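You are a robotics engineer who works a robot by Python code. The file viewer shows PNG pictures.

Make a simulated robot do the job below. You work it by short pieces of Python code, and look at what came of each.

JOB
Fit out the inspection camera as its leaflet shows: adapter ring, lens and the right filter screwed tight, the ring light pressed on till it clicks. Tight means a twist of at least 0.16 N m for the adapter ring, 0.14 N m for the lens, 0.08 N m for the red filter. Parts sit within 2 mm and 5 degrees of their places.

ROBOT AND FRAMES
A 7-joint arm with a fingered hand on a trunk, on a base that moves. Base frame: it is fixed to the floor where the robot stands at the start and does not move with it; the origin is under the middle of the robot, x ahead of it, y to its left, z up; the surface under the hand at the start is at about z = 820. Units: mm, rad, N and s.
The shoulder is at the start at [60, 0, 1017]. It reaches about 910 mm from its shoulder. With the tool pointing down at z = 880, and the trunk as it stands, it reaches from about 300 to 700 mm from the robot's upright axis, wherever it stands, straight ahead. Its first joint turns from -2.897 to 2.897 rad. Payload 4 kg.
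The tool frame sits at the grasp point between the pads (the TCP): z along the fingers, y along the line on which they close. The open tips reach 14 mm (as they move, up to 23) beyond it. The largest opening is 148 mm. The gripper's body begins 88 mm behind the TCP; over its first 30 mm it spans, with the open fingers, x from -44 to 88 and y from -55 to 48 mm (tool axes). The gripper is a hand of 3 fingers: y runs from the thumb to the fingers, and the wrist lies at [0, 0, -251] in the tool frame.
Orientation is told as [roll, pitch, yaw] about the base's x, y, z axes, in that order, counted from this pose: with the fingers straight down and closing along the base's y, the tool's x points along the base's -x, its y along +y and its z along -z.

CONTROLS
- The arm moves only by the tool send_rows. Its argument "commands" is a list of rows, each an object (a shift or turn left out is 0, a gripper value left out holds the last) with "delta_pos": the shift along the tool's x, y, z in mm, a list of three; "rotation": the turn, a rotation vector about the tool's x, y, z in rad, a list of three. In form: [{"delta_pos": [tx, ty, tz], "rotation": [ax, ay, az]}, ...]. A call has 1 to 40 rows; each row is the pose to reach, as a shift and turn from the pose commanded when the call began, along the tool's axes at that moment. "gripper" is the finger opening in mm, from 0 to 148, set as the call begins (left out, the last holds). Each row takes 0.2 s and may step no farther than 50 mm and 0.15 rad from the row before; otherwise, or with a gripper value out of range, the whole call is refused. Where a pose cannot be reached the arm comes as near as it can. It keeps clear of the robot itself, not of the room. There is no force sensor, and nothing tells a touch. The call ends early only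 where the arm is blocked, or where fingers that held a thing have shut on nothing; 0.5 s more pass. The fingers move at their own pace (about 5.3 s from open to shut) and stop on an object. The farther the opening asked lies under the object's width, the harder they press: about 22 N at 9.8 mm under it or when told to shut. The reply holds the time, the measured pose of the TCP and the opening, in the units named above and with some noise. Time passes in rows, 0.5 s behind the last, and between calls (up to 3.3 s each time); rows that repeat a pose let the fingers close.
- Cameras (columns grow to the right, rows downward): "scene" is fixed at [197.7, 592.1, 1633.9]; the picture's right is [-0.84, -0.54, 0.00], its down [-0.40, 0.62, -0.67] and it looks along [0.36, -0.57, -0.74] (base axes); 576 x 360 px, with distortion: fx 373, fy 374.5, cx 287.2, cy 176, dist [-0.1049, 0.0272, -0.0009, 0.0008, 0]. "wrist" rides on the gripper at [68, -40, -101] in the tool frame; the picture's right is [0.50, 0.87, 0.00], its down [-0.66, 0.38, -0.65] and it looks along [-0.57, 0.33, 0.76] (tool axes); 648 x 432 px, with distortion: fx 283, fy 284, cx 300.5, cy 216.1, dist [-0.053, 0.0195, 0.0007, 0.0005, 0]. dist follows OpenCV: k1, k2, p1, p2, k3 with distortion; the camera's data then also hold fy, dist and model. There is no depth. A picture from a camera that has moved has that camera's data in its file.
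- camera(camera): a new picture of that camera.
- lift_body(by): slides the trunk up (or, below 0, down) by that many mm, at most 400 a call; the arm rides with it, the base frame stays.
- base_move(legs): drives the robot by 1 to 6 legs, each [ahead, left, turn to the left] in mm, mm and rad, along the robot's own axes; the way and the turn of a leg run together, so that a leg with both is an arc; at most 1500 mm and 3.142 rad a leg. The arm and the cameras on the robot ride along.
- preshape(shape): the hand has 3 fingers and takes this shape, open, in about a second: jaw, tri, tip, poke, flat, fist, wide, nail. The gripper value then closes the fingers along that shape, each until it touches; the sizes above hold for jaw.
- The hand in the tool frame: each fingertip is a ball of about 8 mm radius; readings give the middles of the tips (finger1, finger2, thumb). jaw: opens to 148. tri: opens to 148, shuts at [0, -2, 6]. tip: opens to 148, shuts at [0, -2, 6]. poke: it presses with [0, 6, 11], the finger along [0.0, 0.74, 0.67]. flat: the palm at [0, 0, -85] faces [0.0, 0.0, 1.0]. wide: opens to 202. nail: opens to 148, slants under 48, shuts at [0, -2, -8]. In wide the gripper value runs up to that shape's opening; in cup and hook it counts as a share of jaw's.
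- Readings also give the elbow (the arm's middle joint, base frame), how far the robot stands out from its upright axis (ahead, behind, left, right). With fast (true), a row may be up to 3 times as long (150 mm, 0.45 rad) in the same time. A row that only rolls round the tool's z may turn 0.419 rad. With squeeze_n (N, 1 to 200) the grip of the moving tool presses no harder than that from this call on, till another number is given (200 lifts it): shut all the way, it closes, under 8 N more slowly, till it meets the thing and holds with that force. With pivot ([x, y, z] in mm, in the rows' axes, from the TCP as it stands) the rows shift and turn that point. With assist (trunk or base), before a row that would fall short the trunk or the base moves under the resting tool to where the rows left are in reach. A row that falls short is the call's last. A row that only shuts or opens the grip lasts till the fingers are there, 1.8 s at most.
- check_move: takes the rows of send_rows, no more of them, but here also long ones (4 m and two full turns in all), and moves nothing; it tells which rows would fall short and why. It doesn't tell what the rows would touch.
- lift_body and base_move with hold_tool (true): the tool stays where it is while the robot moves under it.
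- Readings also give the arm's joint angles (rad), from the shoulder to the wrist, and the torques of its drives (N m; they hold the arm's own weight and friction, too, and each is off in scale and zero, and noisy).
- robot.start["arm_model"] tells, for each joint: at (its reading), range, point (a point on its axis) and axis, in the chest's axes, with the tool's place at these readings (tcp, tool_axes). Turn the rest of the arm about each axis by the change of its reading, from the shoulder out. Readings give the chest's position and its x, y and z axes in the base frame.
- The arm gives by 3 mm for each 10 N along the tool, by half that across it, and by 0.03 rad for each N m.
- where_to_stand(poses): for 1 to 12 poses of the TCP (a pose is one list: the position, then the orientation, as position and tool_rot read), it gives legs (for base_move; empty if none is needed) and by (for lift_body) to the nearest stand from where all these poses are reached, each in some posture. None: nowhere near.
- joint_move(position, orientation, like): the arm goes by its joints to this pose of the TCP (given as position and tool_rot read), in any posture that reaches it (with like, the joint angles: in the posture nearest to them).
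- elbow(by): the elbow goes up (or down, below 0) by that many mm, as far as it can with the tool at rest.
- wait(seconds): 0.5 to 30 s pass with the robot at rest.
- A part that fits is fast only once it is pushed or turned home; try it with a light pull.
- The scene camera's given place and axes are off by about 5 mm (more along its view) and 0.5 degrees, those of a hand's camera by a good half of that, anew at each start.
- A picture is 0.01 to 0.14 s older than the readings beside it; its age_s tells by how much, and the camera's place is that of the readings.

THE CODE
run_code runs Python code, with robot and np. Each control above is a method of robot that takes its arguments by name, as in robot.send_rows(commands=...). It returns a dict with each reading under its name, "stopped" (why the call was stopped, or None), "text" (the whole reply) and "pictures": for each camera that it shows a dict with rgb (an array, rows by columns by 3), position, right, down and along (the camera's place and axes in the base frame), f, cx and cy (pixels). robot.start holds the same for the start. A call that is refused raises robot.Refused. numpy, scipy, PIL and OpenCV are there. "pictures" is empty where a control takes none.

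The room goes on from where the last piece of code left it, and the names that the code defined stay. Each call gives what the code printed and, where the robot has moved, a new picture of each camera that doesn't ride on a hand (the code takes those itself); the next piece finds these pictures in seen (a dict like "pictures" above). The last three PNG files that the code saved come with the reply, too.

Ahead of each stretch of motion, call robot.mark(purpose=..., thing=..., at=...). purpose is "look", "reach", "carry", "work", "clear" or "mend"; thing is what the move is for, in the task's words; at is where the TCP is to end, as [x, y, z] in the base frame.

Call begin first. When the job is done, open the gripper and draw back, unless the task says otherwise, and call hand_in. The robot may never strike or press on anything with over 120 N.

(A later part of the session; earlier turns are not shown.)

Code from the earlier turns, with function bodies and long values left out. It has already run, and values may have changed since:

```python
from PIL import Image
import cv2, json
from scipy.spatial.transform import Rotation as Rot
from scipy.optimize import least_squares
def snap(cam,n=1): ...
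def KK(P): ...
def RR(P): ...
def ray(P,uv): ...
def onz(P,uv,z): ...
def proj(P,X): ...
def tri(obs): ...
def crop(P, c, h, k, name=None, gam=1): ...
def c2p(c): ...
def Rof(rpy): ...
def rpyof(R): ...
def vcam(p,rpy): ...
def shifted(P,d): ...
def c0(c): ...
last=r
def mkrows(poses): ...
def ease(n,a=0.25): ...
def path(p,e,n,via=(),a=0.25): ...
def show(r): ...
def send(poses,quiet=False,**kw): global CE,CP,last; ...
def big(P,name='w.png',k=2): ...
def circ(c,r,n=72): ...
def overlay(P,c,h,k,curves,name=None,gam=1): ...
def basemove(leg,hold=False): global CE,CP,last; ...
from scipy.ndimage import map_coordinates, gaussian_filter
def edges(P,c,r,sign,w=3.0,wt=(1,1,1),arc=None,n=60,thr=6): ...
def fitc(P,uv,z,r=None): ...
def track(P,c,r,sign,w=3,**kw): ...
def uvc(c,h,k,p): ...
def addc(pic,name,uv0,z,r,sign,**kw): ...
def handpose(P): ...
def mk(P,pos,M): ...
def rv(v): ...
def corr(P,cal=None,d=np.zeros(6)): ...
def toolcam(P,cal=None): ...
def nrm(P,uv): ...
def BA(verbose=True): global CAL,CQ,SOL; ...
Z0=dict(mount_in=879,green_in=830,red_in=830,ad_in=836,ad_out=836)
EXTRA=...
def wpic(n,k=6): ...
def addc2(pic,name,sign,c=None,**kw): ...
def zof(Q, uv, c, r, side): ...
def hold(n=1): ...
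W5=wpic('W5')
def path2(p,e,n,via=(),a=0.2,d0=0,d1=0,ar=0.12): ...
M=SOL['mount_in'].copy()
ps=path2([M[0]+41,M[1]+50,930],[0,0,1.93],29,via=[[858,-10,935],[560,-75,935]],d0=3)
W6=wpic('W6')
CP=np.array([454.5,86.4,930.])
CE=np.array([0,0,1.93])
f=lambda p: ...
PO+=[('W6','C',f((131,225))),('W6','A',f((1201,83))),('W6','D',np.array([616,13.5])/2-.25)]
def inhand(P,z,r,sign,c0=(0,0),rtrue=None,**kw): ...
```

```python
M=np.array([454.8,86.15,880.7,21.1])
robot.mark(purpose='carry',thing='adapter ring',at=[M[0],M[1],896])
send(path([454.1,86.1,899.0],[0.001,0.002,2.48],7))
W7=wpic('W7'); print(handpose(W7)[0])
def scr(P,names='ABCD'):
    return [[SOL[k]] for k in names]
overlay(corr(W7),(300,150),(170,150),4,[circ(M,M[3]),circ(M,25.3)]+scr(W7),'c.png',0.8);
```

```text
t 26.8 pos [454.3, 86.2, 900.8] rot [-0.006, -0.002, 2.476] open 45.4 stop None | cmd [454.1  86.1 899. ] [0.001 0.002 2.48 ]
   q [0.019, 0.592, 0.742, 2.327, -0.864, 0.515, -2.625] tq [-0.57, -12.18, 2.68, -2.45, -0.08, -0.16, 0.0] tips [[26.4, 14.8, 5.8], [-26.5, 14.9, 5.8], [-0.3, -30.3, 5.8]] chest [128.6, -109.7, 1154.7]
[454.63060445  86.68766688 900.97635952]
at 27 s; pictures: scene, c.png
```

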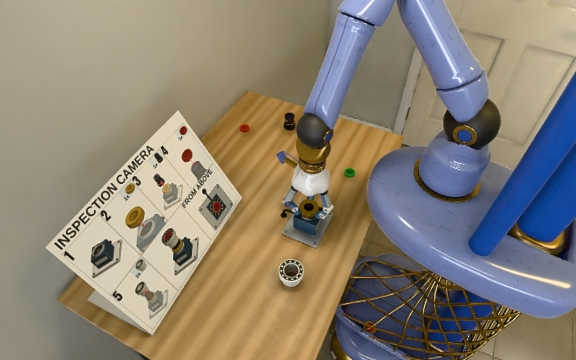

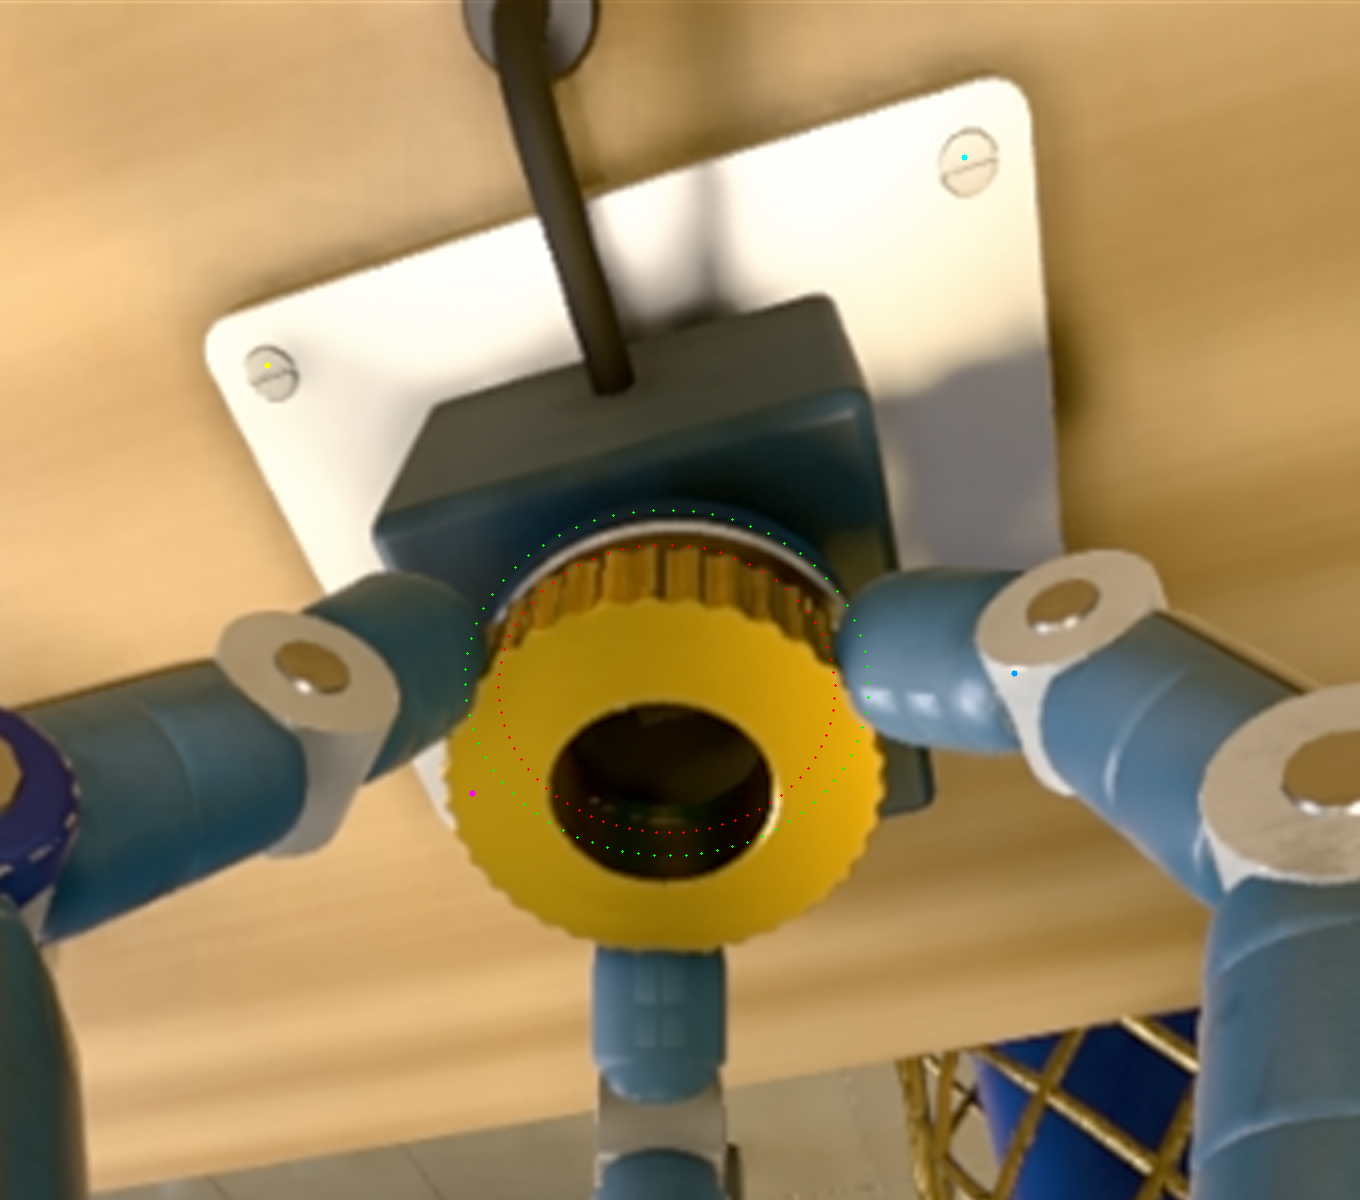

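```python
f=lambda p:uvc((300,150),(170,150),4,p)
PO+=[('W7','C',f((272,374))),('W7','D',f((968,163)))]
Z0['mount_out']=880.7
mo=np.array([*M[:3],25.0])
addc2('W7','mount_out',-1,c=mo,w=3.5,arc=lambda u,n:u[1]<146)
addc2('W6','mount_out',-1,c=mo,w=2,arc=lambda u,n:u[1]<143 or (u[1]>182 and 288<u[0]<308))
addc2('W2','mount_out',-1,c=mo,w=1.5,arc=lambda u,n:u[0]>143)
EXTRA.append(lambda c,Q,S:(S['mount_in'][:3]-S['mount_out'][:3])/0.05)
BA(True)
print(CQ['W7']['hand'][0],rpyof(CQ['W7']['hand'][1]))
e7=inhand(W7,0.8,12.8,1,rtrue=SOL['ad_in'][3],w=2,wt=(1,1,0))
S7=snap('scene',6)
crop(S7,(308,207),30,14,'c.png',0.8);
```

```text
W7 mount_out  circle [453.36  85.14 880.7 ] 25.18 0.02 15
W6 mount_out  circle [454.69  85.88 880.7 ] 24.99 0.14 33
W2 mount_out  circle [454.94  85.98 880.7 ] 25.85 0.7 39
S0 A [0.12 0.28]; S0 B [-0.01  0.12]; S0 C [0.18 0.33]; S0 sens [-0.06  0.06]; W0 A [ 0.12 -0.05]; W0 B [-0.07 -0.02]; W0 D [ 0.36 -0.04]; W0 sens [-0.05  0.06]; W2 D [-0.23  0.32]; W2 A [ 0.27 -0.07]; W6 C [0.04 0.07]; W6 A [-0.15 -0.05]; W6 D [-0.25 -0.38]; W7 C [ 0.02 -0.14]; W7 D [0.15 0.28]; S0 mount_in 0.25; W0 mount_in 0.22; W1 mount_in 0.22; W2 mount_in 0.41; W0 green_in 0.08; W1 green_in 0.1; W2 green_in 0.14; W3 red_in 0.17; W0 red_in 0.38; W1 red_in 0.29; W3 ad_in 0.17; W0 ad_in 0.23; W1 ad_in 0.3; S0 ad_in 0.13; W3 ad_out 0.39; W4 ad_in 0.19; W4 red_in 0.17; W6 mount_in 0.44; W7 mount_out 0.12; W6 mount_out 0.32; W2 mount_out 0.67; 
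cal [ 0.42  2.06  1.16  0.99 -3.7  -2.86 -3.69  3.97  4.39  1.17 -1.97 -1.49] [0.36 0.55 2.3  1.27 1.56 1.41 2.66 3.6  3.93 3.75 3.4  3.  ]
W0 [-0.22 -0.18 -0.14 -0.18  0.46 -0.64]
W1 [ 0.36  0.07  0.12  0.54 -0.59 -0.15]
W2 [-0.38 -0.05  0.33 -0.06 -0.35  0.48]
W3 [-0.07 -0.02 -0.68 -0.3   0.14  0.42]
W4 [ 0.11  0.09  0.64 -0.6   0.03 -0.05]
W6 [-0.4  -0.34  0.07 -0.14 -0.68  0.52]
W7 [ 0.64  0.39 -0.38 -0.3   0.17 -0.62]
A [420.04  29.94 829.68] [0.39 0.4  2.39]
B [407.55 131.13 829.68] [0.59 0.78 2.39]
C [488.52 141.19 829.69] [0.37 0.46 2.39]
D [501.25  39.97 829.64] [0.31 0.36 2.39]
sens [454.49  85.67 874.74] [0.37 0.44 2.48]
ad_in [863.57  -6.89 837.18  12.81] [0.46 0.39 2.39 0.08]
ad_out [863.62  -6.95 837.15  24.42] [0.46 0.39 2.39 0.14]
green_in [ 441.75 -136.98  832.83   11.33] [0.34 0.37 2.37 0.08]
mount_in [454.51  85.68 880.43  21.08] [0.33 0.4  2.35 0.09]
mount_out [454.48  85.64 880.45  25.13] [0.33 0.4  2.35 0.11]
red_in [ 826.96 -129.22  832.84   11.36] [0.42 0.5  2.37 0.06]
[455.26740067  87.07922654 900.59676975] [-0.00538674 -0.00108383  2.47490105]
  circle [ 0.47 -0.14  0.8 ] 12.64 0.09 60
  by size (array([-0.47337344,  0.37867096,  2.2       ]), np.float64(12.813186331609668), np.float64(0.08665576677260999))
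at 27 s; pictures: c.png
```

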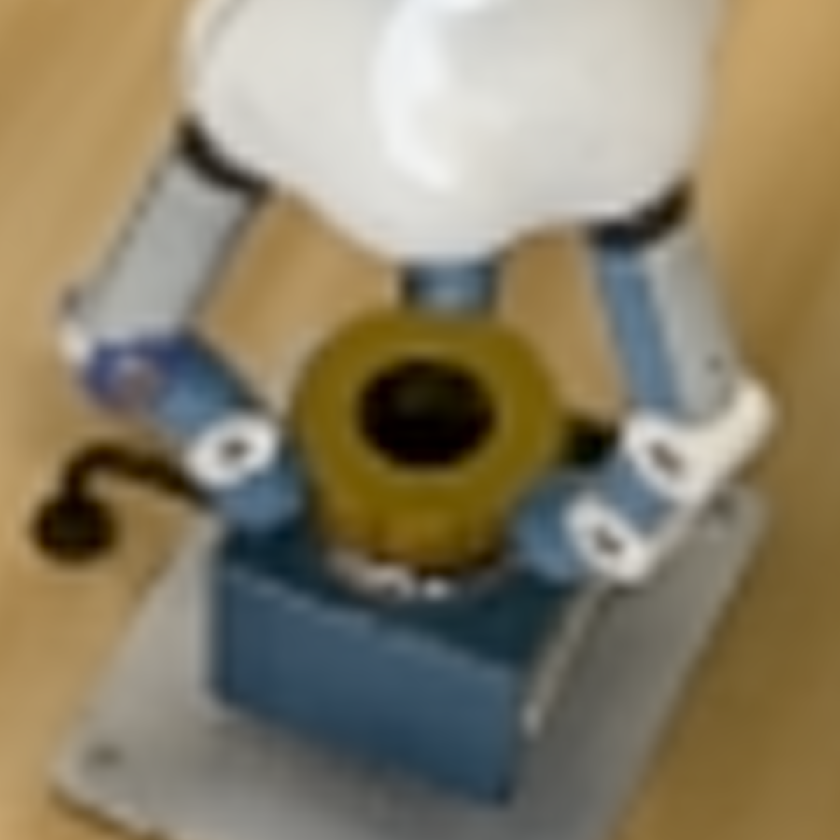

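```python
M=np.array([454.5,85.7,880.45,21.1])
e=[0.004,0.003,2.48]
send([([453.3,85.0,898.3],e),([453.3,85.0,897.0],e),([453.3,85.0,895.5],e),([453.3,85.0,894.2],e),([453.3,85.0,893.5],e)])
def locate(P,obs,prior=1.0):
    # hand pose from screws seen in the picture
    def f(d):
        Q=corr(P,None,d); return np.r_[d/np.array([.6,.6,.6,1.2,1.2,1.2])/prior,np.concatenate([(proj(Q,SOL[k])-uv)/.3 for k,uv in obs])]
    d=least_squares(f,np.zeros(6)).x; Q=corr(P,None,d); print('hand',Q['hand'][0].round(2),rpyof(Q['hand'][1]).round(4),'d',d.round(2)); return Q
W8=wpic('W8'); print(handpose(W8)[0])
e8=inhand(W8,0.8,12.8,1,rtrue=SOL['ad_in'][3],w=2,wt=(1,1,0))
overlay(corr(W8),(300,150),(170,150),4,[circ(M,M[3]),circ(M,25.1)]+scr(W8),'c.png',0.8);
```

```text
t 28.0 pos [454.1, 85.4, 896.3] rot [0.003, 0.003, 2.475] open 45.4 stop None | cmd [453.3  85.  893.5] [0.004 0.003 2.48 ]
   q [0.002, 0.602, 0.724, 2.323, -0.88, 0.515, -2.606] tq [-0.54, -9.95, 1.95, -1.9, -0.07, 0.12, -0.03] tips [[26.4, 14.8, 5.8], [-26.5, 14.9, 5.8], [-0.3, -30.3, 5.8]] chest [128.4, -109.7, 1154.8]
[454.36018818  85.47962921 895.96287631]
  circle [0.26 0.05 0.8 ] 12.7 0.08 60
  by size (array([-0.35309609,  0.38515889,  1.7       ]), np.float64(12.810500476488524), np.float64(0.07801888570240477))
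at 28 s; pictures: scene, c.png
```

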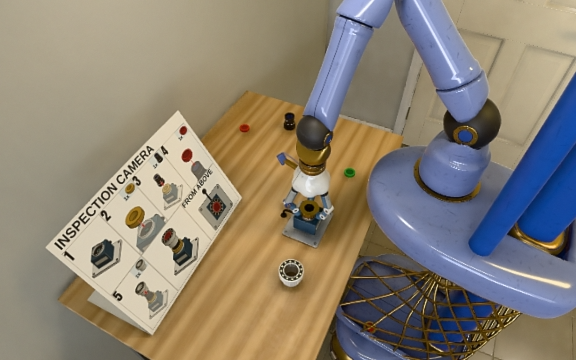

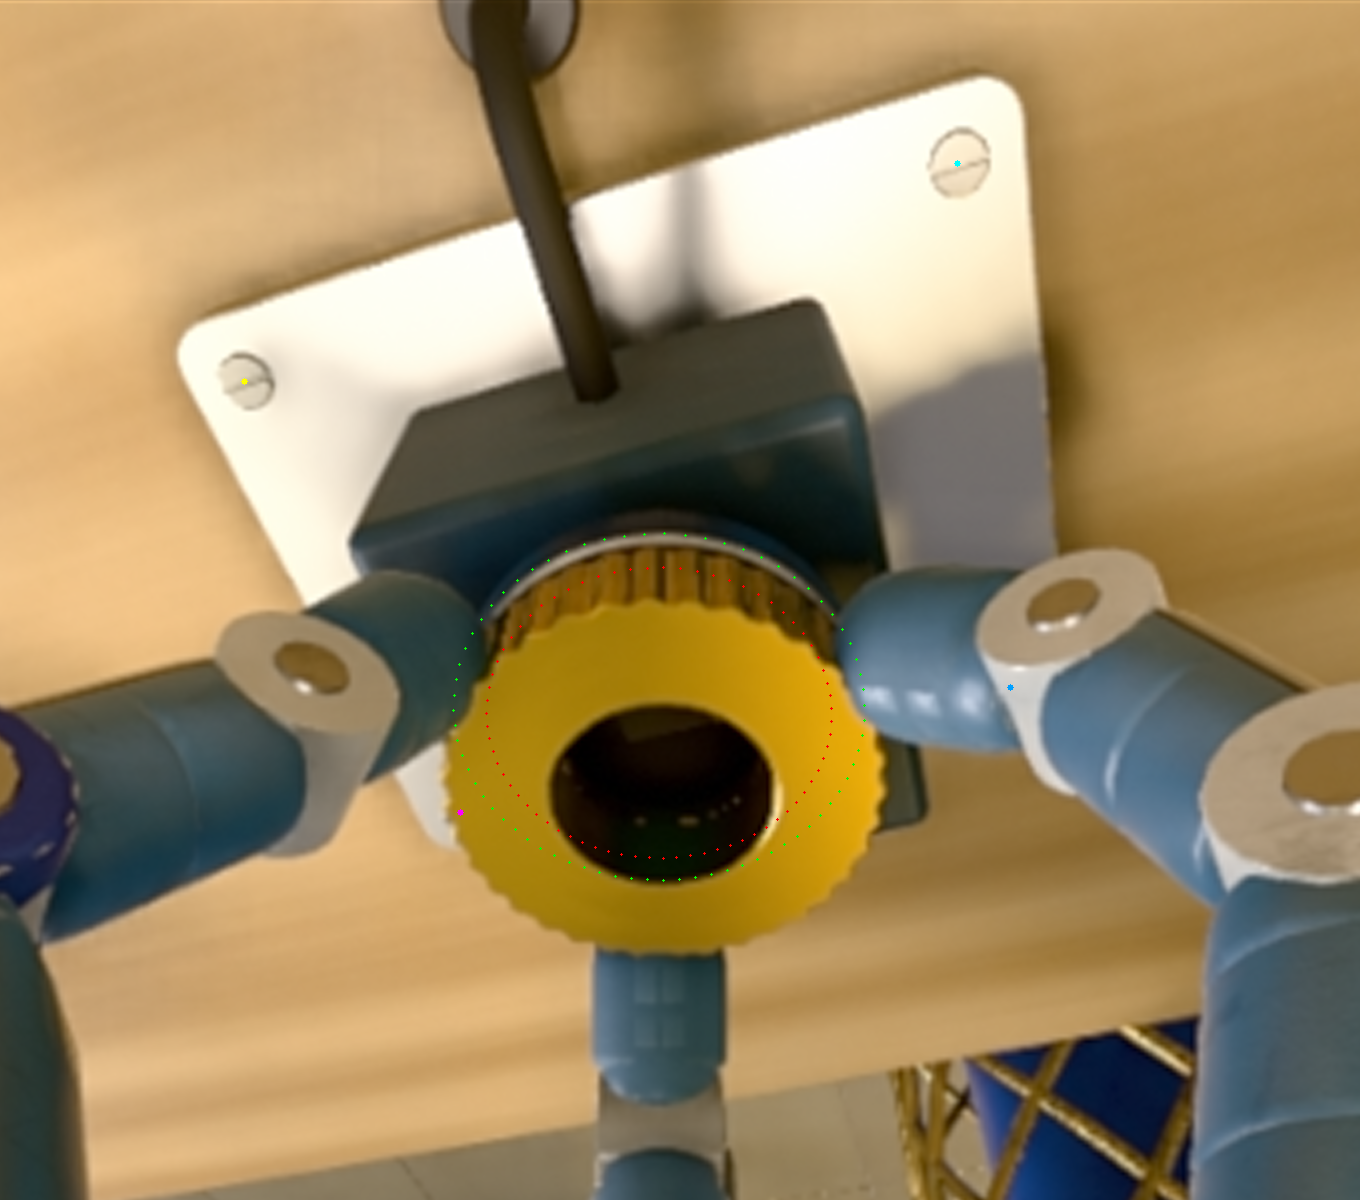

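```python
def twistposes(ang,n,dz=0,dxy=(0,0),a=0.15):
    Rc=Rof(CE); out=[]
    for s in (ease(n,a) if a else np.arange(1,n+1)/n):
        e=rpyof(Rc@rv([0,0,ang*s])); y=CE[2]-ang*s; e[2]+=2*np.pi*np.round((y-e[2])/(2*np.pi))
        out.append((CP+Rc@[0,0,dz*s]+np.r_[dxy,0]*s,e))
    return out
def polar(P,z,r0,r1,z1=None,c=(0,0)):
    T=toolcam(P); t=np.radians(np.arange(-90,30,.25)); rows=[]
    for s in np.linspace(0,1,24):
        r_=r0+(r1-r0)*s; zz=z+((z1-z)*s if z1 is not None else 0)
        uv=proj(T,np.c_[c[0]+r_*np.cos(t),c[1]+r_*np.sin(t),np.full(len(t),zz)])
        rows.append(np.stack([map_coordinates(P['rgb'][...,k],[uv[:,1],uv[:,0]],order=1) for k in range(3)],1))
    return np.clip(rows,0,255).astype(np.uint8)
SHOTS=[]
def twist(ang,n,dz=0,**kw):
    r=send(twistposes(ang,n,dz,**kw),quiet=True)
    P=snap('wrist',3);P['r']=r;SHOTS.append(P); p,R=handpose(P)
    lag=-Rot.from_matrix(Rof(CE).T@R).as_rotvec()[2]
    print('t',r['time'],'yaw',round(CE[2],2),'pos',p.round(1),'cmdz',round(CP[2],1),'lag',round(lag,4),'q7',r['joint angles'][6],'tq',r['joint torques'],'open',r['opening'],'tips',r['fingertips'])
    return r,p,lag
def sheet(Ps,c=(297,185),h=(80,70),k=3,name='c.png',gam=0.8,cols=3):
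    ims=[crop(P,c,h,k,None,gam) for P in Ps]
    while len(ims)%cols: ims.append(np.zeros_like(ims[0]))
    Image.fromarray(np.vstack([np.hstack(ims[i:i+cols]) for i in range(0,len(ims),cols)])).save(name)
robot.mark(purpose='work',thing='adapter ring',at=[M[0],M[1],893])
SHOTS=[W8]
try: twist(1.8,7,0.6)
except robot.Refused as e:
    print(e); twist(1.8,14,0.6,a=0.1)
sheet(SHOTS,k=4,cols=2)
```

```text
t 29.8 yaw 0.68 pos [454.7  85.6 895.9] cmdz 892.9 lag 0.0008 q7 -1.215 tq [-1.03, -10.55, 1.24, -2.62, 0.1, -0.17, 0.0] open 47.1 tips [[26.6, 15.5, 4.9], [-27.0, 14.2, 5.3], [-0.3, -30.3, 5.8]]
at 30 s; pictures: scene, c.png
```

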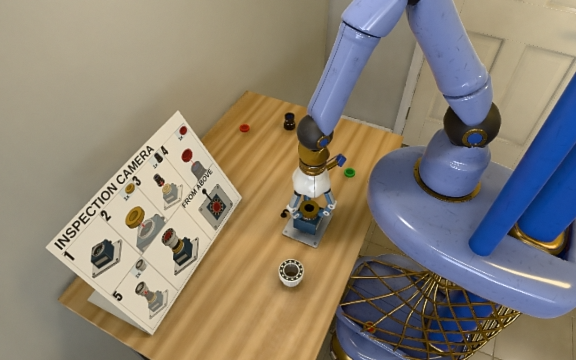

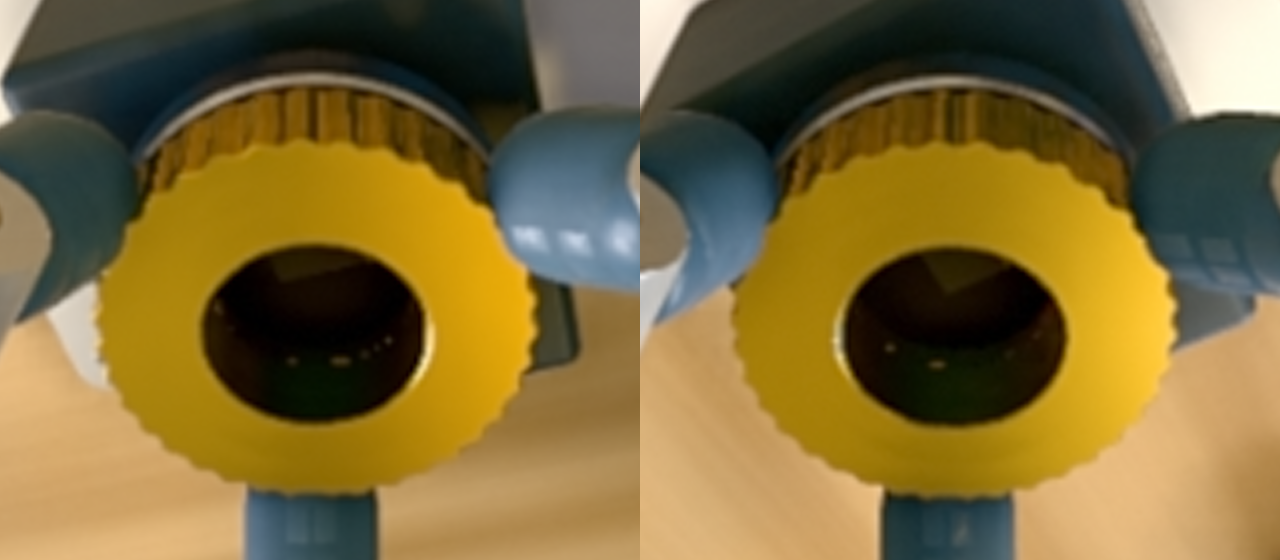

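```python
for i in range(2):
    r_,p,lag=twist(2.0,7,0.4)
    if r_['stopped'] or abs(r_['joint torques'][6]+0.04)>0.16: break
sheet(SHOTS,k=4,cols=2)
```

```text
t 31.7 yaw -1.32 pos [454.4  85.4 895.6] cmdz 892.5 lag 0.0018 q7 0.147 tq [-0.86, -11.17, -0.54, -2.12, -0.02, -0.11, 0.03] open 47.1 tips [[26.6, 15.5, 4.9], [-27.0, 14.9, 4.8], [-0.3, -30.3, 5.8]]
t 33.5 yaw -3.32 pos [454.9  85.4 894.6] cmdz 892.1 lag 0.0009 q7 1.628 tq [-0.61, -10.45, -2.35, -2.04, -0.02, -0.22, 0.01] open 47.0 tips [[26.6, 15.5, 4.9], [-27.0, 14.9, 4.8], [-0.3, -30.3, 5.8]]
at 34 s; pictures: scene, c.png
```

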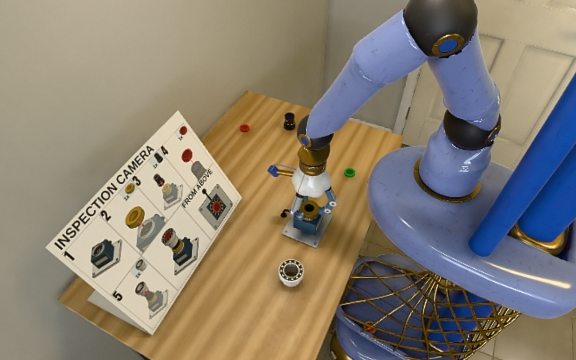

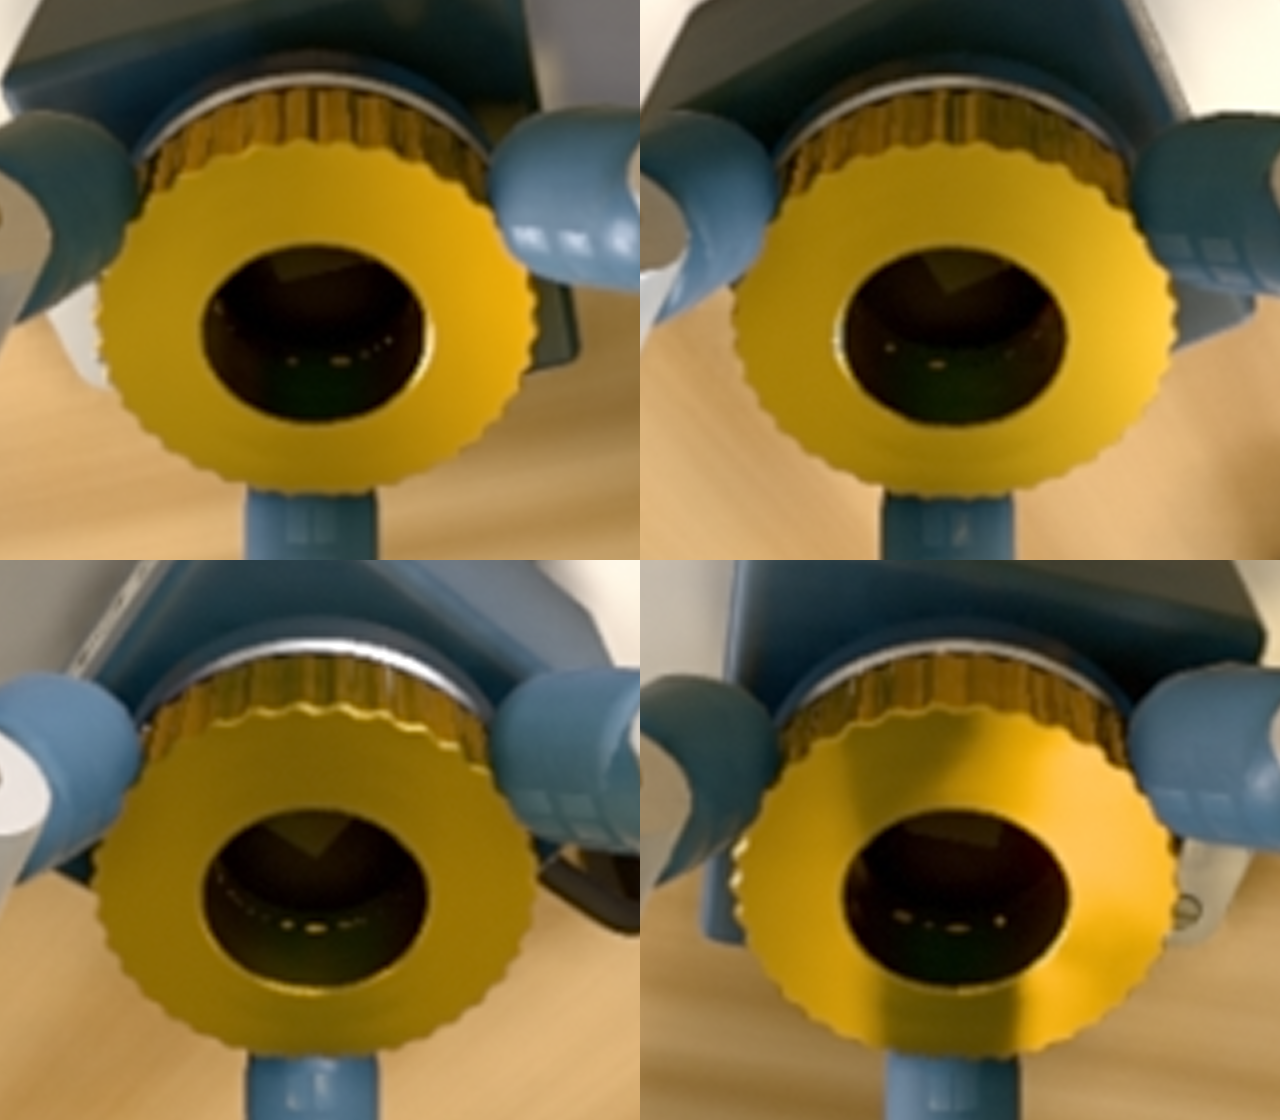

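```python
print(last['elbow'],last['joint angles'])
print(robot.check_move(commands=mkrows(twistposes(1.4,6,0.3)))['text'])
twist(1.4,6,0.3); print(last['elbow'],last['joint angles'])
sheet(SHOTS[-2:],k=4,cols=2)
for P in SHOTS:
    e=inhand(P,0.5,12.8,1,w=2,wt=(1,1,0)); p,R=handpose(P); print(p.round(1))
```

```text
[286.3, 79.0, 1419.1] [-1.22, 0.578, -0.656, 2.327, 0.822, 0.475, 1.628]
every row is in reach
fingertips at the last pose, as now bent (base frame): [[438.0, 57.0, 887.0], [439.0, 111.0, 887.0], [484.0, 84.0, 886.0]]
t 35.1 yaw -4.72 pos [454.3  85.1 894.5] cmdz 891.8 lag -0.0001 q7 2.8 tq [-1.02, -10.39, -3.14, -2.03, 0.23, 0.1, 0.0] open 47.0 tips [[25.9, 14.4, 5.4], [-27.0, 14.9, 4.8], [-0.4, -30.3, 5.5]]
[244.7, 125.4, 1392.4] [-1.464, 0.737, -0.951, 2.327, 1.107, 0.651, 2.8]
  circle [ 0.46 -0.06  0.5 ] 12.66 0.08 60
[454.4  85.5 896. ]
  circle [0.05 0.12 0.5 ] 12.75 0.08 60
[454.7  85.6 895.9]
  circle [-0.08  0.35  0.5 ] 12.74 0.07 60
[454.4  85.4 895.6]
  circle [-0.04  0.39  0.5 ] 12.77 0.09 60
[454.9  85.4 894.6]
  circle [-0.44  0.25  0.5 ] 12.92 0.05 60
[454.3  85.1 894.5]
at 35 s; pictures: scene, c.png
```

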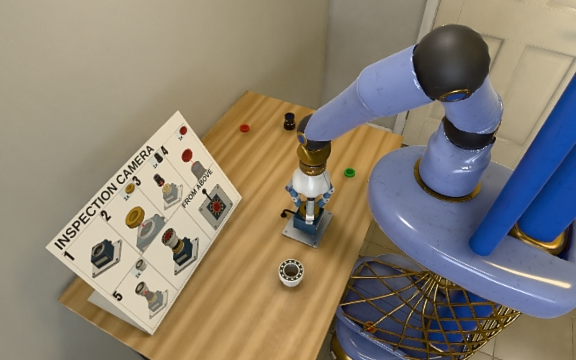

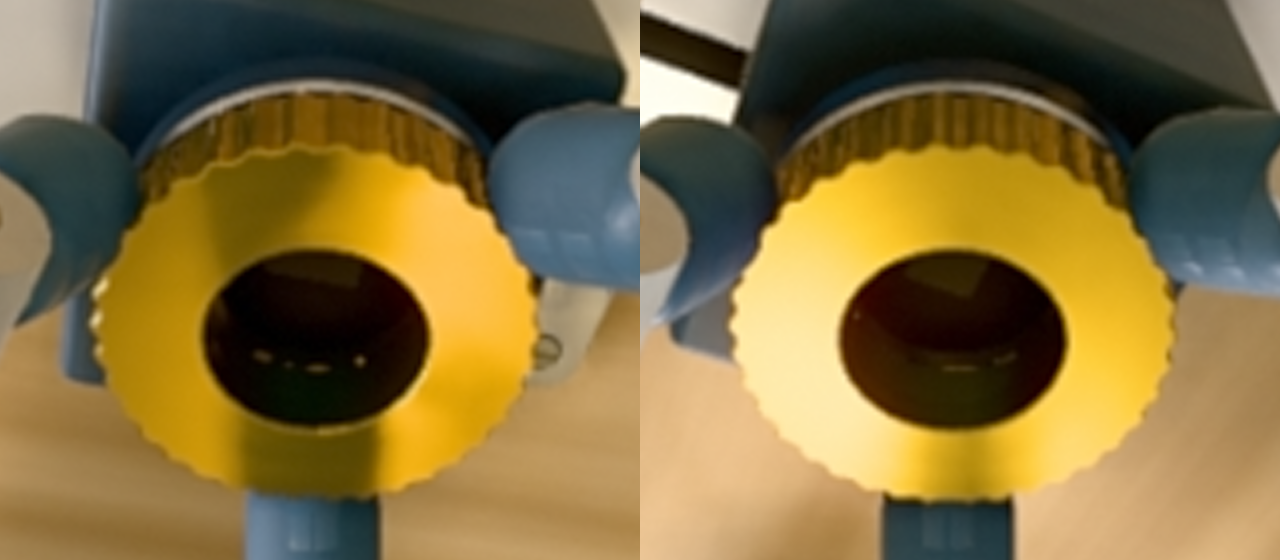

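```python
ucam=np.array([0.868,-0.497])
def ztool(T,e,r=None):
    # height at which the fitted circle lies on the tool axis (along the camera's bearing)
    a=fitc(T,e,0,r)[0][:2]@ucam; b=fitc(T,e,5,r)[0][:2]@ucam; z=-5*a/(b-a)
    a=fitc(T,e,z,r)[0][:2]@ucam; b=fitc(T,e,z+1,r)[0][:2]@ucam
    return z-a/(b-a)
def adgap(P):
    T=toolcam(P); e=edges(T,[0,0,0.5],12.8,1,3,wt=(1,1,0)); z=ztool(T,e); e=edges(T,fitc(T,e,z)[0],12.8,1,1.5,wt=(1,1,0)); z=ztool(T,e); c,r_,_=fitc(T,e,z)
    e2=edges(T,[0,0,z+14.5],25.1,-1,2.5,wt=(1,0,0),arc=lambda u,n:abs(u[0]-297)<32 and n[1]<0,n=180)
    z2=ztool(T,e2,25.1); c2=fitc(T,e2,z2,25.1)
    print('top z in tool',round(z,2),'r',round(r_,2),'lat',round(c[:2]@[.497,.868],2),'| mount',round(z2,2),'lat',round(c2[0][:2]@[.497,.868],2),round(c2[2],2),len(e2),'| height over mount',round(z2-z,2))
for P in [W7]+SHOTS:
    try: adgap(P)
    except Exception as ex: print(ex)
S9=snap('scene',8)
Image.fromarray(np.hstack([crop(S,(309,208),22,14,None,0.8) for S in [S7,S9]])).save('c2.png')
sheet(SHOTS,c=(297,148),h=(50,20),k=7,cols=2,gam=0.7)
```

```text
top z in tool 1.42 r 12.72 lat 0.11 | mount 115.26 lat -26.92 1.2 14 | height over mount 113.85
top z in tool 1.05 r 12.73 lat 0.18 | mount 113.69 lat 0.49 5.85 35 | height over mount 112.64
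top z in tool 0.47 r 12.74 lat 0.13 | mount 113.45 lat 1.85 5.57 34 | height over mount 112.98
top z in tool 0.19 r 12.7 lat 0.27 | mount 112.5 lat 1.4 5.49 34 | height over mount 112.31
top z in tool 0.21 r 12.73 lat 0.33 | mount 112.0 lat 1.48 5.43 34 | height over mount 111.8
top z in tool -0.14 r 12.84 lat 0.01 | mount 111.35 lat 1.75 5.43 34 | height over mount 111.49
at 35 s; pictures: c2.png, c.png
```

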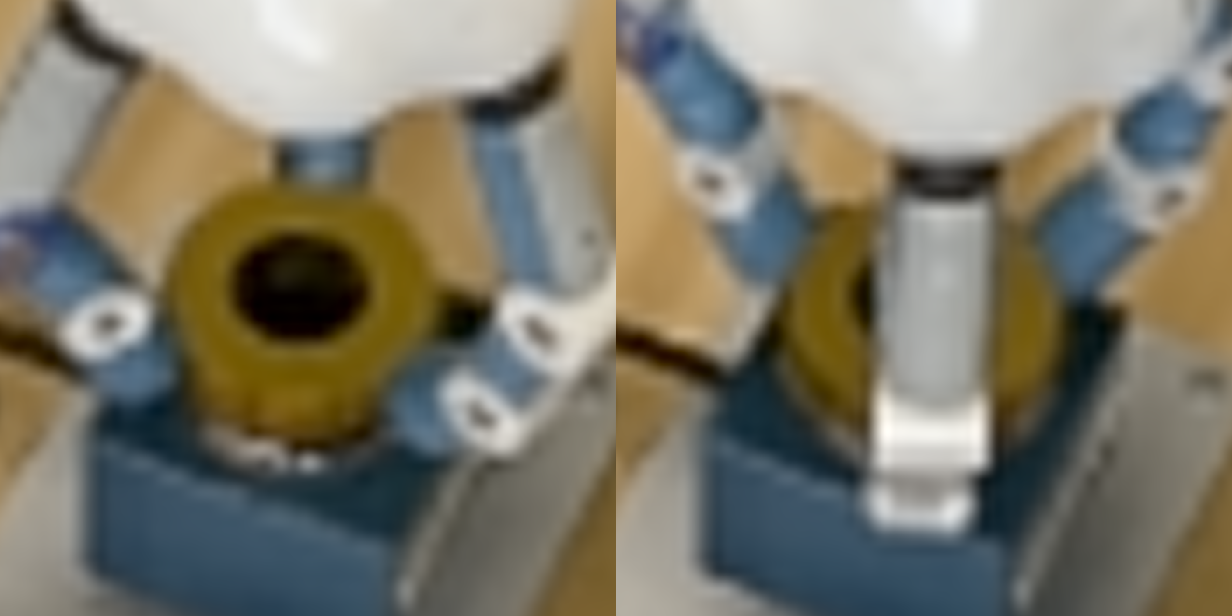

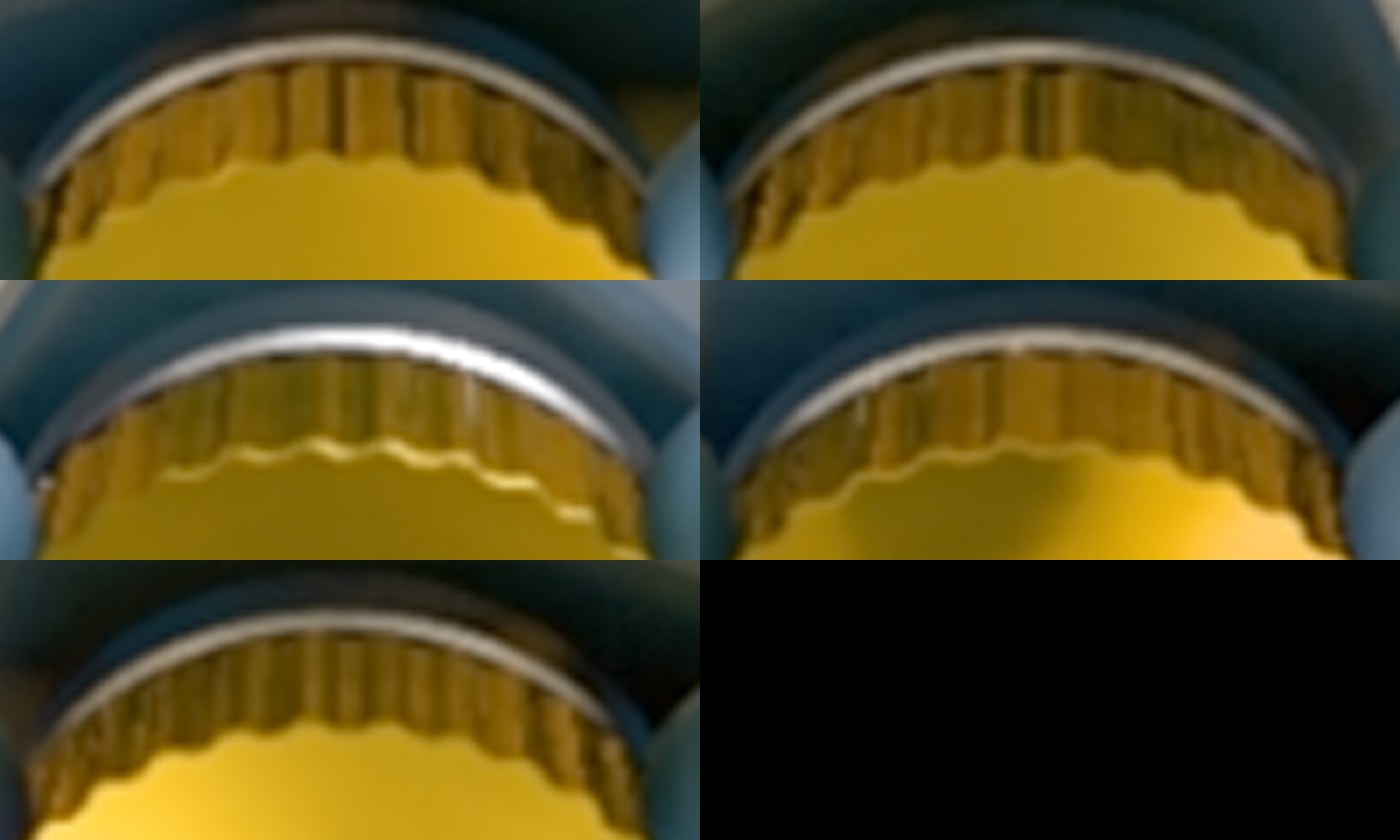

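```python
def adgap(P):
    T=toolcam(P); e=edges(T,[0,0,0.5],12.8,1,3,wt=(1,1,0)); z=ztool(T,e); e=edges(T,fitc(T,e,z)[0],12.8,1,1.5,wt=(1,1,0)); z=ztool(T,e); c,r_,_=fitc(T,e,z)
    e2=edges(T,[0,0,z+14.3],25.1,-1,2.,wt=(0,0,1),arc=lambda u,n:abs(u[0]-297)<22 and n[1]<0,n=180)
    z2=np.median([zof(T,u,c,25.1,-1) for u in e2])
    print('top z in tool',round(z,2),'r',round(r_,2),'lat',round(c[:2]@[.497,.868],2),'| mount',round(z2,2),len(e2),'| height over mount',round(z2-z,2))
for P in SHOTS: adgap(P)
T=toolcam(W6); f=lambda p:uvc((300,180),(110,90),6,p)
print([zof(T,f(p),(0,0),25.0,-1) for p in [(617,359),(617,277),(680,357),(680,277)]])
```

```text
top z in tool 1.05 r 12.73 lat 0.18 | mount 15.62 23 | height over mount 14.57
top z in tool 0.47 r 12.74 lat 0.13 | mount 14.89 23 | height over mount 14.41
top z in tool 0.19 r 12.7 lat 0.27 | mount 14.21 23 | height over mount 14.02
top z in tool 0.21 r 12.73 lat 0.33 | mount 13.9 23 | height over mount 13.69
top z in tool -0.14 r 12.84 lat 0.01 | mount 13.63 23 | height over mount 13.77
[np.float64(0.8316090836595862), np.float64(13.135762434185267), np.float64(1.5634051349696136), np.float64(13.671240452470258)]
at 35 s; pictures: none, as the robot has not moved
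```

```python
def rewind(ang,z,op):
    n=int(np.ceil(abs(ang)/0.405/0.9))
    send(hold()+twistposes(-ang,n,CP[2]-z,a=0.1),gripper=op)
robot.mark(purpose='work',thing='adapter ring',at=[M[0],M[1],893])
rewind(7.2,894.0,58)
W9=wpic('W9',3); adgap(W9); print(handpose(W9)[0],last['elbow'])
sheet([W8,W9],c=(297,175),h=(100,90),k=3.5,cols=2)
```

```text
Traceback (most recent call last):
  File "code30", line 6, in <module>
    rewind(7.2,894.0,58)
    ~~~~~~^^^^^^^^^^^^^^
  File "code30", line 4, in rewind
    send(hold()+twistposes(-ang,n,CP[2]-z,a=0.1),gripper=op)
    ~~~~^^^^^^^^^^^^^^^^^^^^^^^^^^^^^^^^^^^^^^^^^^^^^^^^^^^^
  File "code8", line 28, in send
    r=robot.send_rows(commands=mkrows(poses),**kw)
Refused: -7.1 is not a number from -6.98132 to 6.98132
at 35 s; pictures: none, as the robot has not moved
```

```python
rewind(6.9,894.0,58)
W9=wpic('W9',3); adgap(W9); print(handpose(W9)[0],last['elbow'])
sheet([W8,W9],c=(297,175),h=(100,90),k=3.5,cols=2)
```

```text
t 40.4 pos [453.2, 84.4, 895.1] rot [-0.004, 0.004, 2.182] open 57.2 stop None | cmd [453.3  85.  894. ] [0.003 0.004 2.18 ]
   q [-0.054, 0.576, 0.656, 2.33, -0.827, 0.475, -2.356] tq [-0.65, -11.26, 2.27, -2.65, 0.01, -0.15, -0.02] tips [[32.4, 17.7, 5.9], [-30.4, 18.7, 6.7], [0.0, -37.7, 6.5]] chest [128.5, -110.0, 1156.7]
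top z in tool 1.55 r 12.78 lat -0.43 | mount 15.48 23 | height over mount 13.93
[454.19893937  84.68140275 895.39356142] [393.8, -77.9, 1424.2]
at 40 s; pictures: scene, c.png
```

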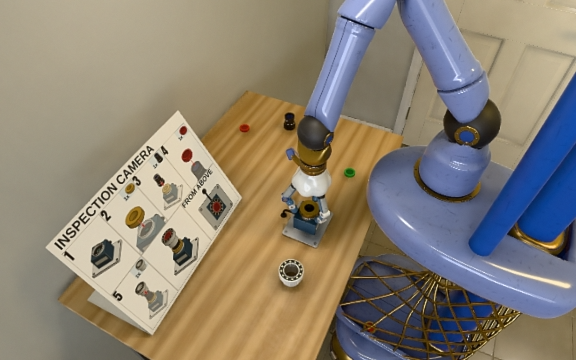

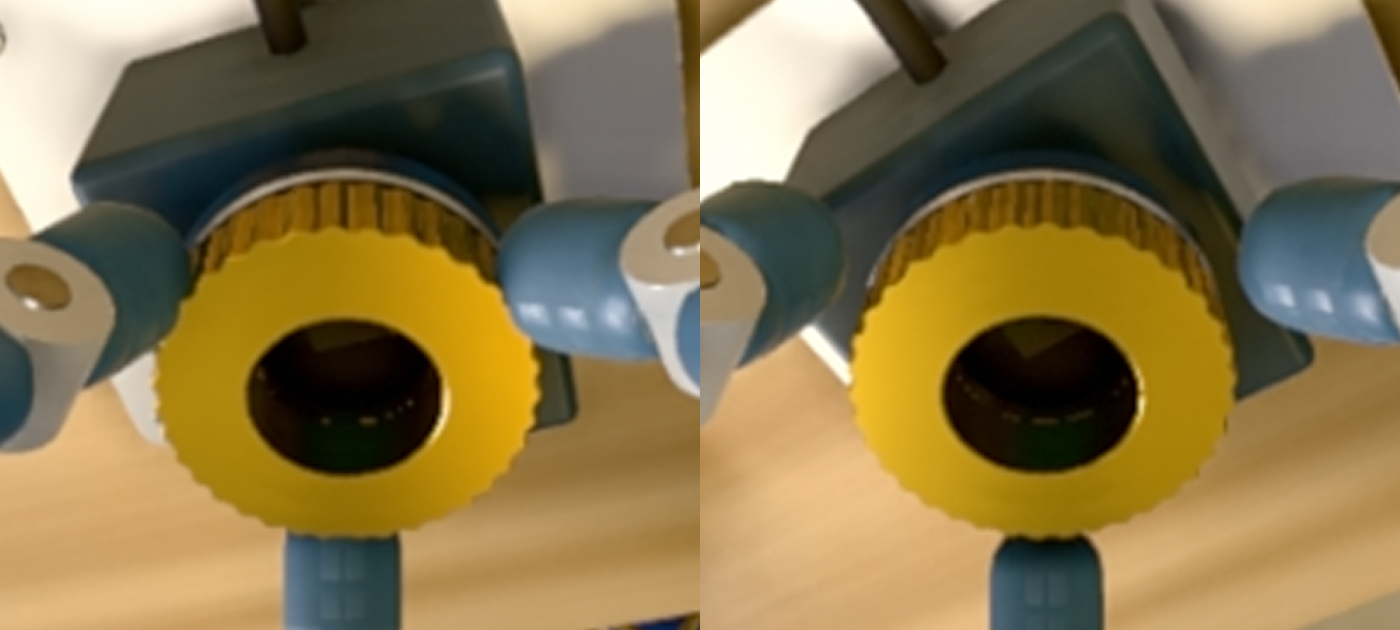

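```python
def twist(ang,n,dz=0,dxy=(0,0),a=0.15,**kw):
    r=send((hold() if 'gripper' in kw else [])+twistposes(ang,n,dz,dxy,a),quiet=True,**kw)
    P=snap('wrist',3);P['r']=r;SHOTS.append(P); p,R=handpose(P)
    lag=-Rot.from_matrix(Rof(CE).T@R).as_rotvec()[2]
    print('t',r['time'],'yaw',round(CE[2],2),'pos',p.round(1),'cmdz',round(CP[2],1),'lag',round(lag,4),'q7',r['joint angles'][6],'tq',r['joint torques'],'open',r['opening'],'tips',r['fingertips'])
    return r,p,lag
SHOTS=[]
for i in range(4):
    r_,p,lag=twist(1.725,6,1.2 if i==0 else 0.25,**(dict(gripper=0,squeeze_n=8,dxy=(0.3,0.5)) if i==0 else {}))
    adgap(SHOTS[-1])
    if r_['stopped'] or abs(r_['joint torques'][6]+0.02)>0.14 or lag>0.006: break
sheet(SHOTS,k=4,cols=2)
```

```text
t 42.9 yaw 0.45 pos [454.1  84.9 894.1] cmdz 892.8 lag -0.002 q7 -1.07 tq [-1.03, -11.48, 0.83, -3.01, -0.03, -0.25, -0.01] open 46.2 tips [[25.5, 14.3, 4.8], [-26.3, 15.7, 4.5], [0.0, -30.0, 6.2]]
top z in tool -0.06 r 12.68 lat 0.12 | mount 13.26 23 | height over mount 13.32
t 44.5 yaw -1.27 pos [454.3  85.7 893.7] cmdz 892.5 lag -0.0026 q7 0.112 tq [-0.73, -12.32, -0.31, -2.65, 0.06, -0.23, 0.01] open 46.3 tips [[25.5, 14.3, 4.8], [-26.3, 15.5, 4.4], [0.0, -30.0, 6.2]]
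top z in tool -0.28 r 12.65 lat -0.03 | mount 12.69 23 | height over mount 12.97
t 46.0 yaw -3.0 pos [454.3  86.  893.2] cmdz 892.3 lag -0.0014 q7 1.37 tq [-0.58, -11.84, -1.65, -2.74, 0.19, 0.04, -0.04] open 46.5 tips [[25.5, 14.3, 4.8], [-26.5, 15.8, 4.5], [0.0, -30.0, 6.2]]
top z in tool -0.38 r 12.7 lat 0.02 | mount 12.46 23 | height over mount 12.83
t 47.5 yaw -4.72 pos [453.9  85.2 893.4] cmdz 892.0 lag -0.0065 q7 2.801 tq [-0.79, -11.99, -3.94, -2.57, 0.13, -0.07, -0.06] open 45.6 tips [[26.2, 15.1, 5.3], [-26.8, 16.1, 5.2], [0.0, -30.0, 6.2]]
top z in tool 0.47 r 12.93 lat 0.27 | mount 13.98 23 | height over mount 13.51
at 48 s; pictures: scene, c.png
```

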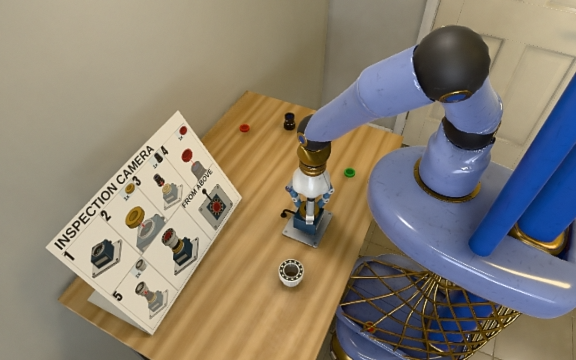

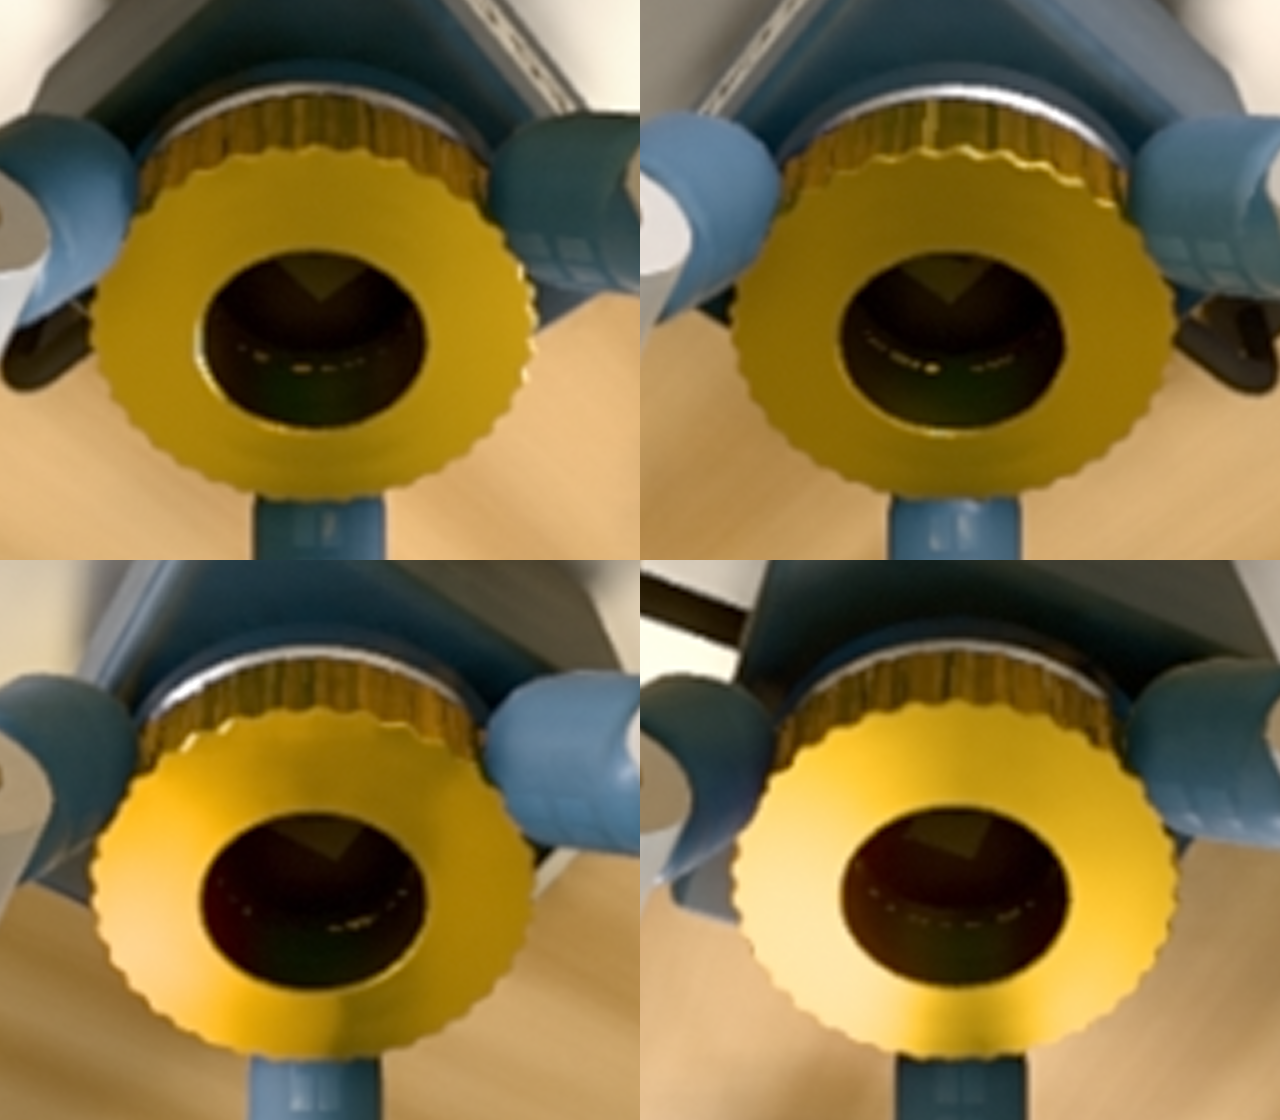

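```python
def knurl(P,z,r,c=None,wt=(1,1,-2),a0=-70,a1=10,sign=-1,w=1.8):
    T=toolcam(P); c=(0,0) if c is None else c
    t=np.radians(np.arange(a0,a1,.5)); g=gaussian_filter(P['rgb']@np.array(wt,float),.5); s=np.arange(r-w,r+w,.05); out=[]
    for a in t:
        uv=proj(T,np.c_[c[0]+s*np.cos(a),c[1]+s*np.sin(a),np.full(len(s),z)]); v=map_coordinates(g,[uv[:,1],uv[:,0]],order=1)
        out.append(v)
    return t,s,np.array(out)
def unwrap(P,z,c,r0,r1,a0=-210,a1=150,k=4):
    T=toolcam(P); t=np.radians(np.arange(a0,a1,1/k)); s=np.linspace(r0,r1,60)
    tt,ss=np.meshgrid(t,s); uv=proj(T,np.c_[(c[0]+ss*np.cos(tt)).ravel(),(c[1]+ss*np.sin(tt)).ravel(),np.full(tt.size,z)])
    return np.clip(cv2.remap(np.float32(P['rgb']),np.float32(uv[:,0].reshape(tt.shape)),np.float32(uv[:,1].reshape(tt.shape)),cv2.INTER_CUBIC),0,255).astype(np.uint8)
def adtop(P):
    T=toolcam(P); e=edges(T,[0,0,0.5],12.8,1,3,wt=(1,1,0)); z=ztool(T,e); return fitc(T,e,z)[0]
ims=[]
for P in [W9]+SHOTS:
    c=adtop(P); ims+=[unwrap(P,c[2],c,22,27),np.zeros((6,1440,3),np.uint8)]
Image.fromarray(np.vstack(ims)).resize((1440,660)).save('c.png')
sheet([W9]+SHOTS,c=(297,148),h=(50,20),k=7,cols=2,gam=0.7,name='c2.png')
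print(last['text'])
```

```text
time: 47.5
position: [453.8, 85.7, 893.4]
tool_rot: [-0.006, 0.0, 1.557]
opening: 45.6
shape: jaw
fingertips: [[26.2, 15.1, 5.3], [-26.8, 16.1, 5.2], [0.0, -30.0, 6.2]]
joint angles: [-1.466, 0.735, -0.953, 2.328, 1.112, 0.651, 2.801]
joint torques: [-0.79, -11.99, -3.94, -2.57, 0.13, -0.07, -0.06]
elbow: [244.7, 124.3, 1391.2]
joints allow a turn about the tool's z of: [0.349, -6.283]
trunk travel left (down, up): [-590.0, 0.0]
robot x, y, heading: [125.2, -110.2, -0.005]
stands out: [395.0, 311.0, 326.0, 314.0]
chest position: [128.9, -109.9, 1154.4]
chest axes: [[1.0, -0.0017, 0.0001], [0.0017, 1.0, 0.0], [-0.0001, 0.0, 1.0]]
at 48 s; pictures: c.png, c2.png
```

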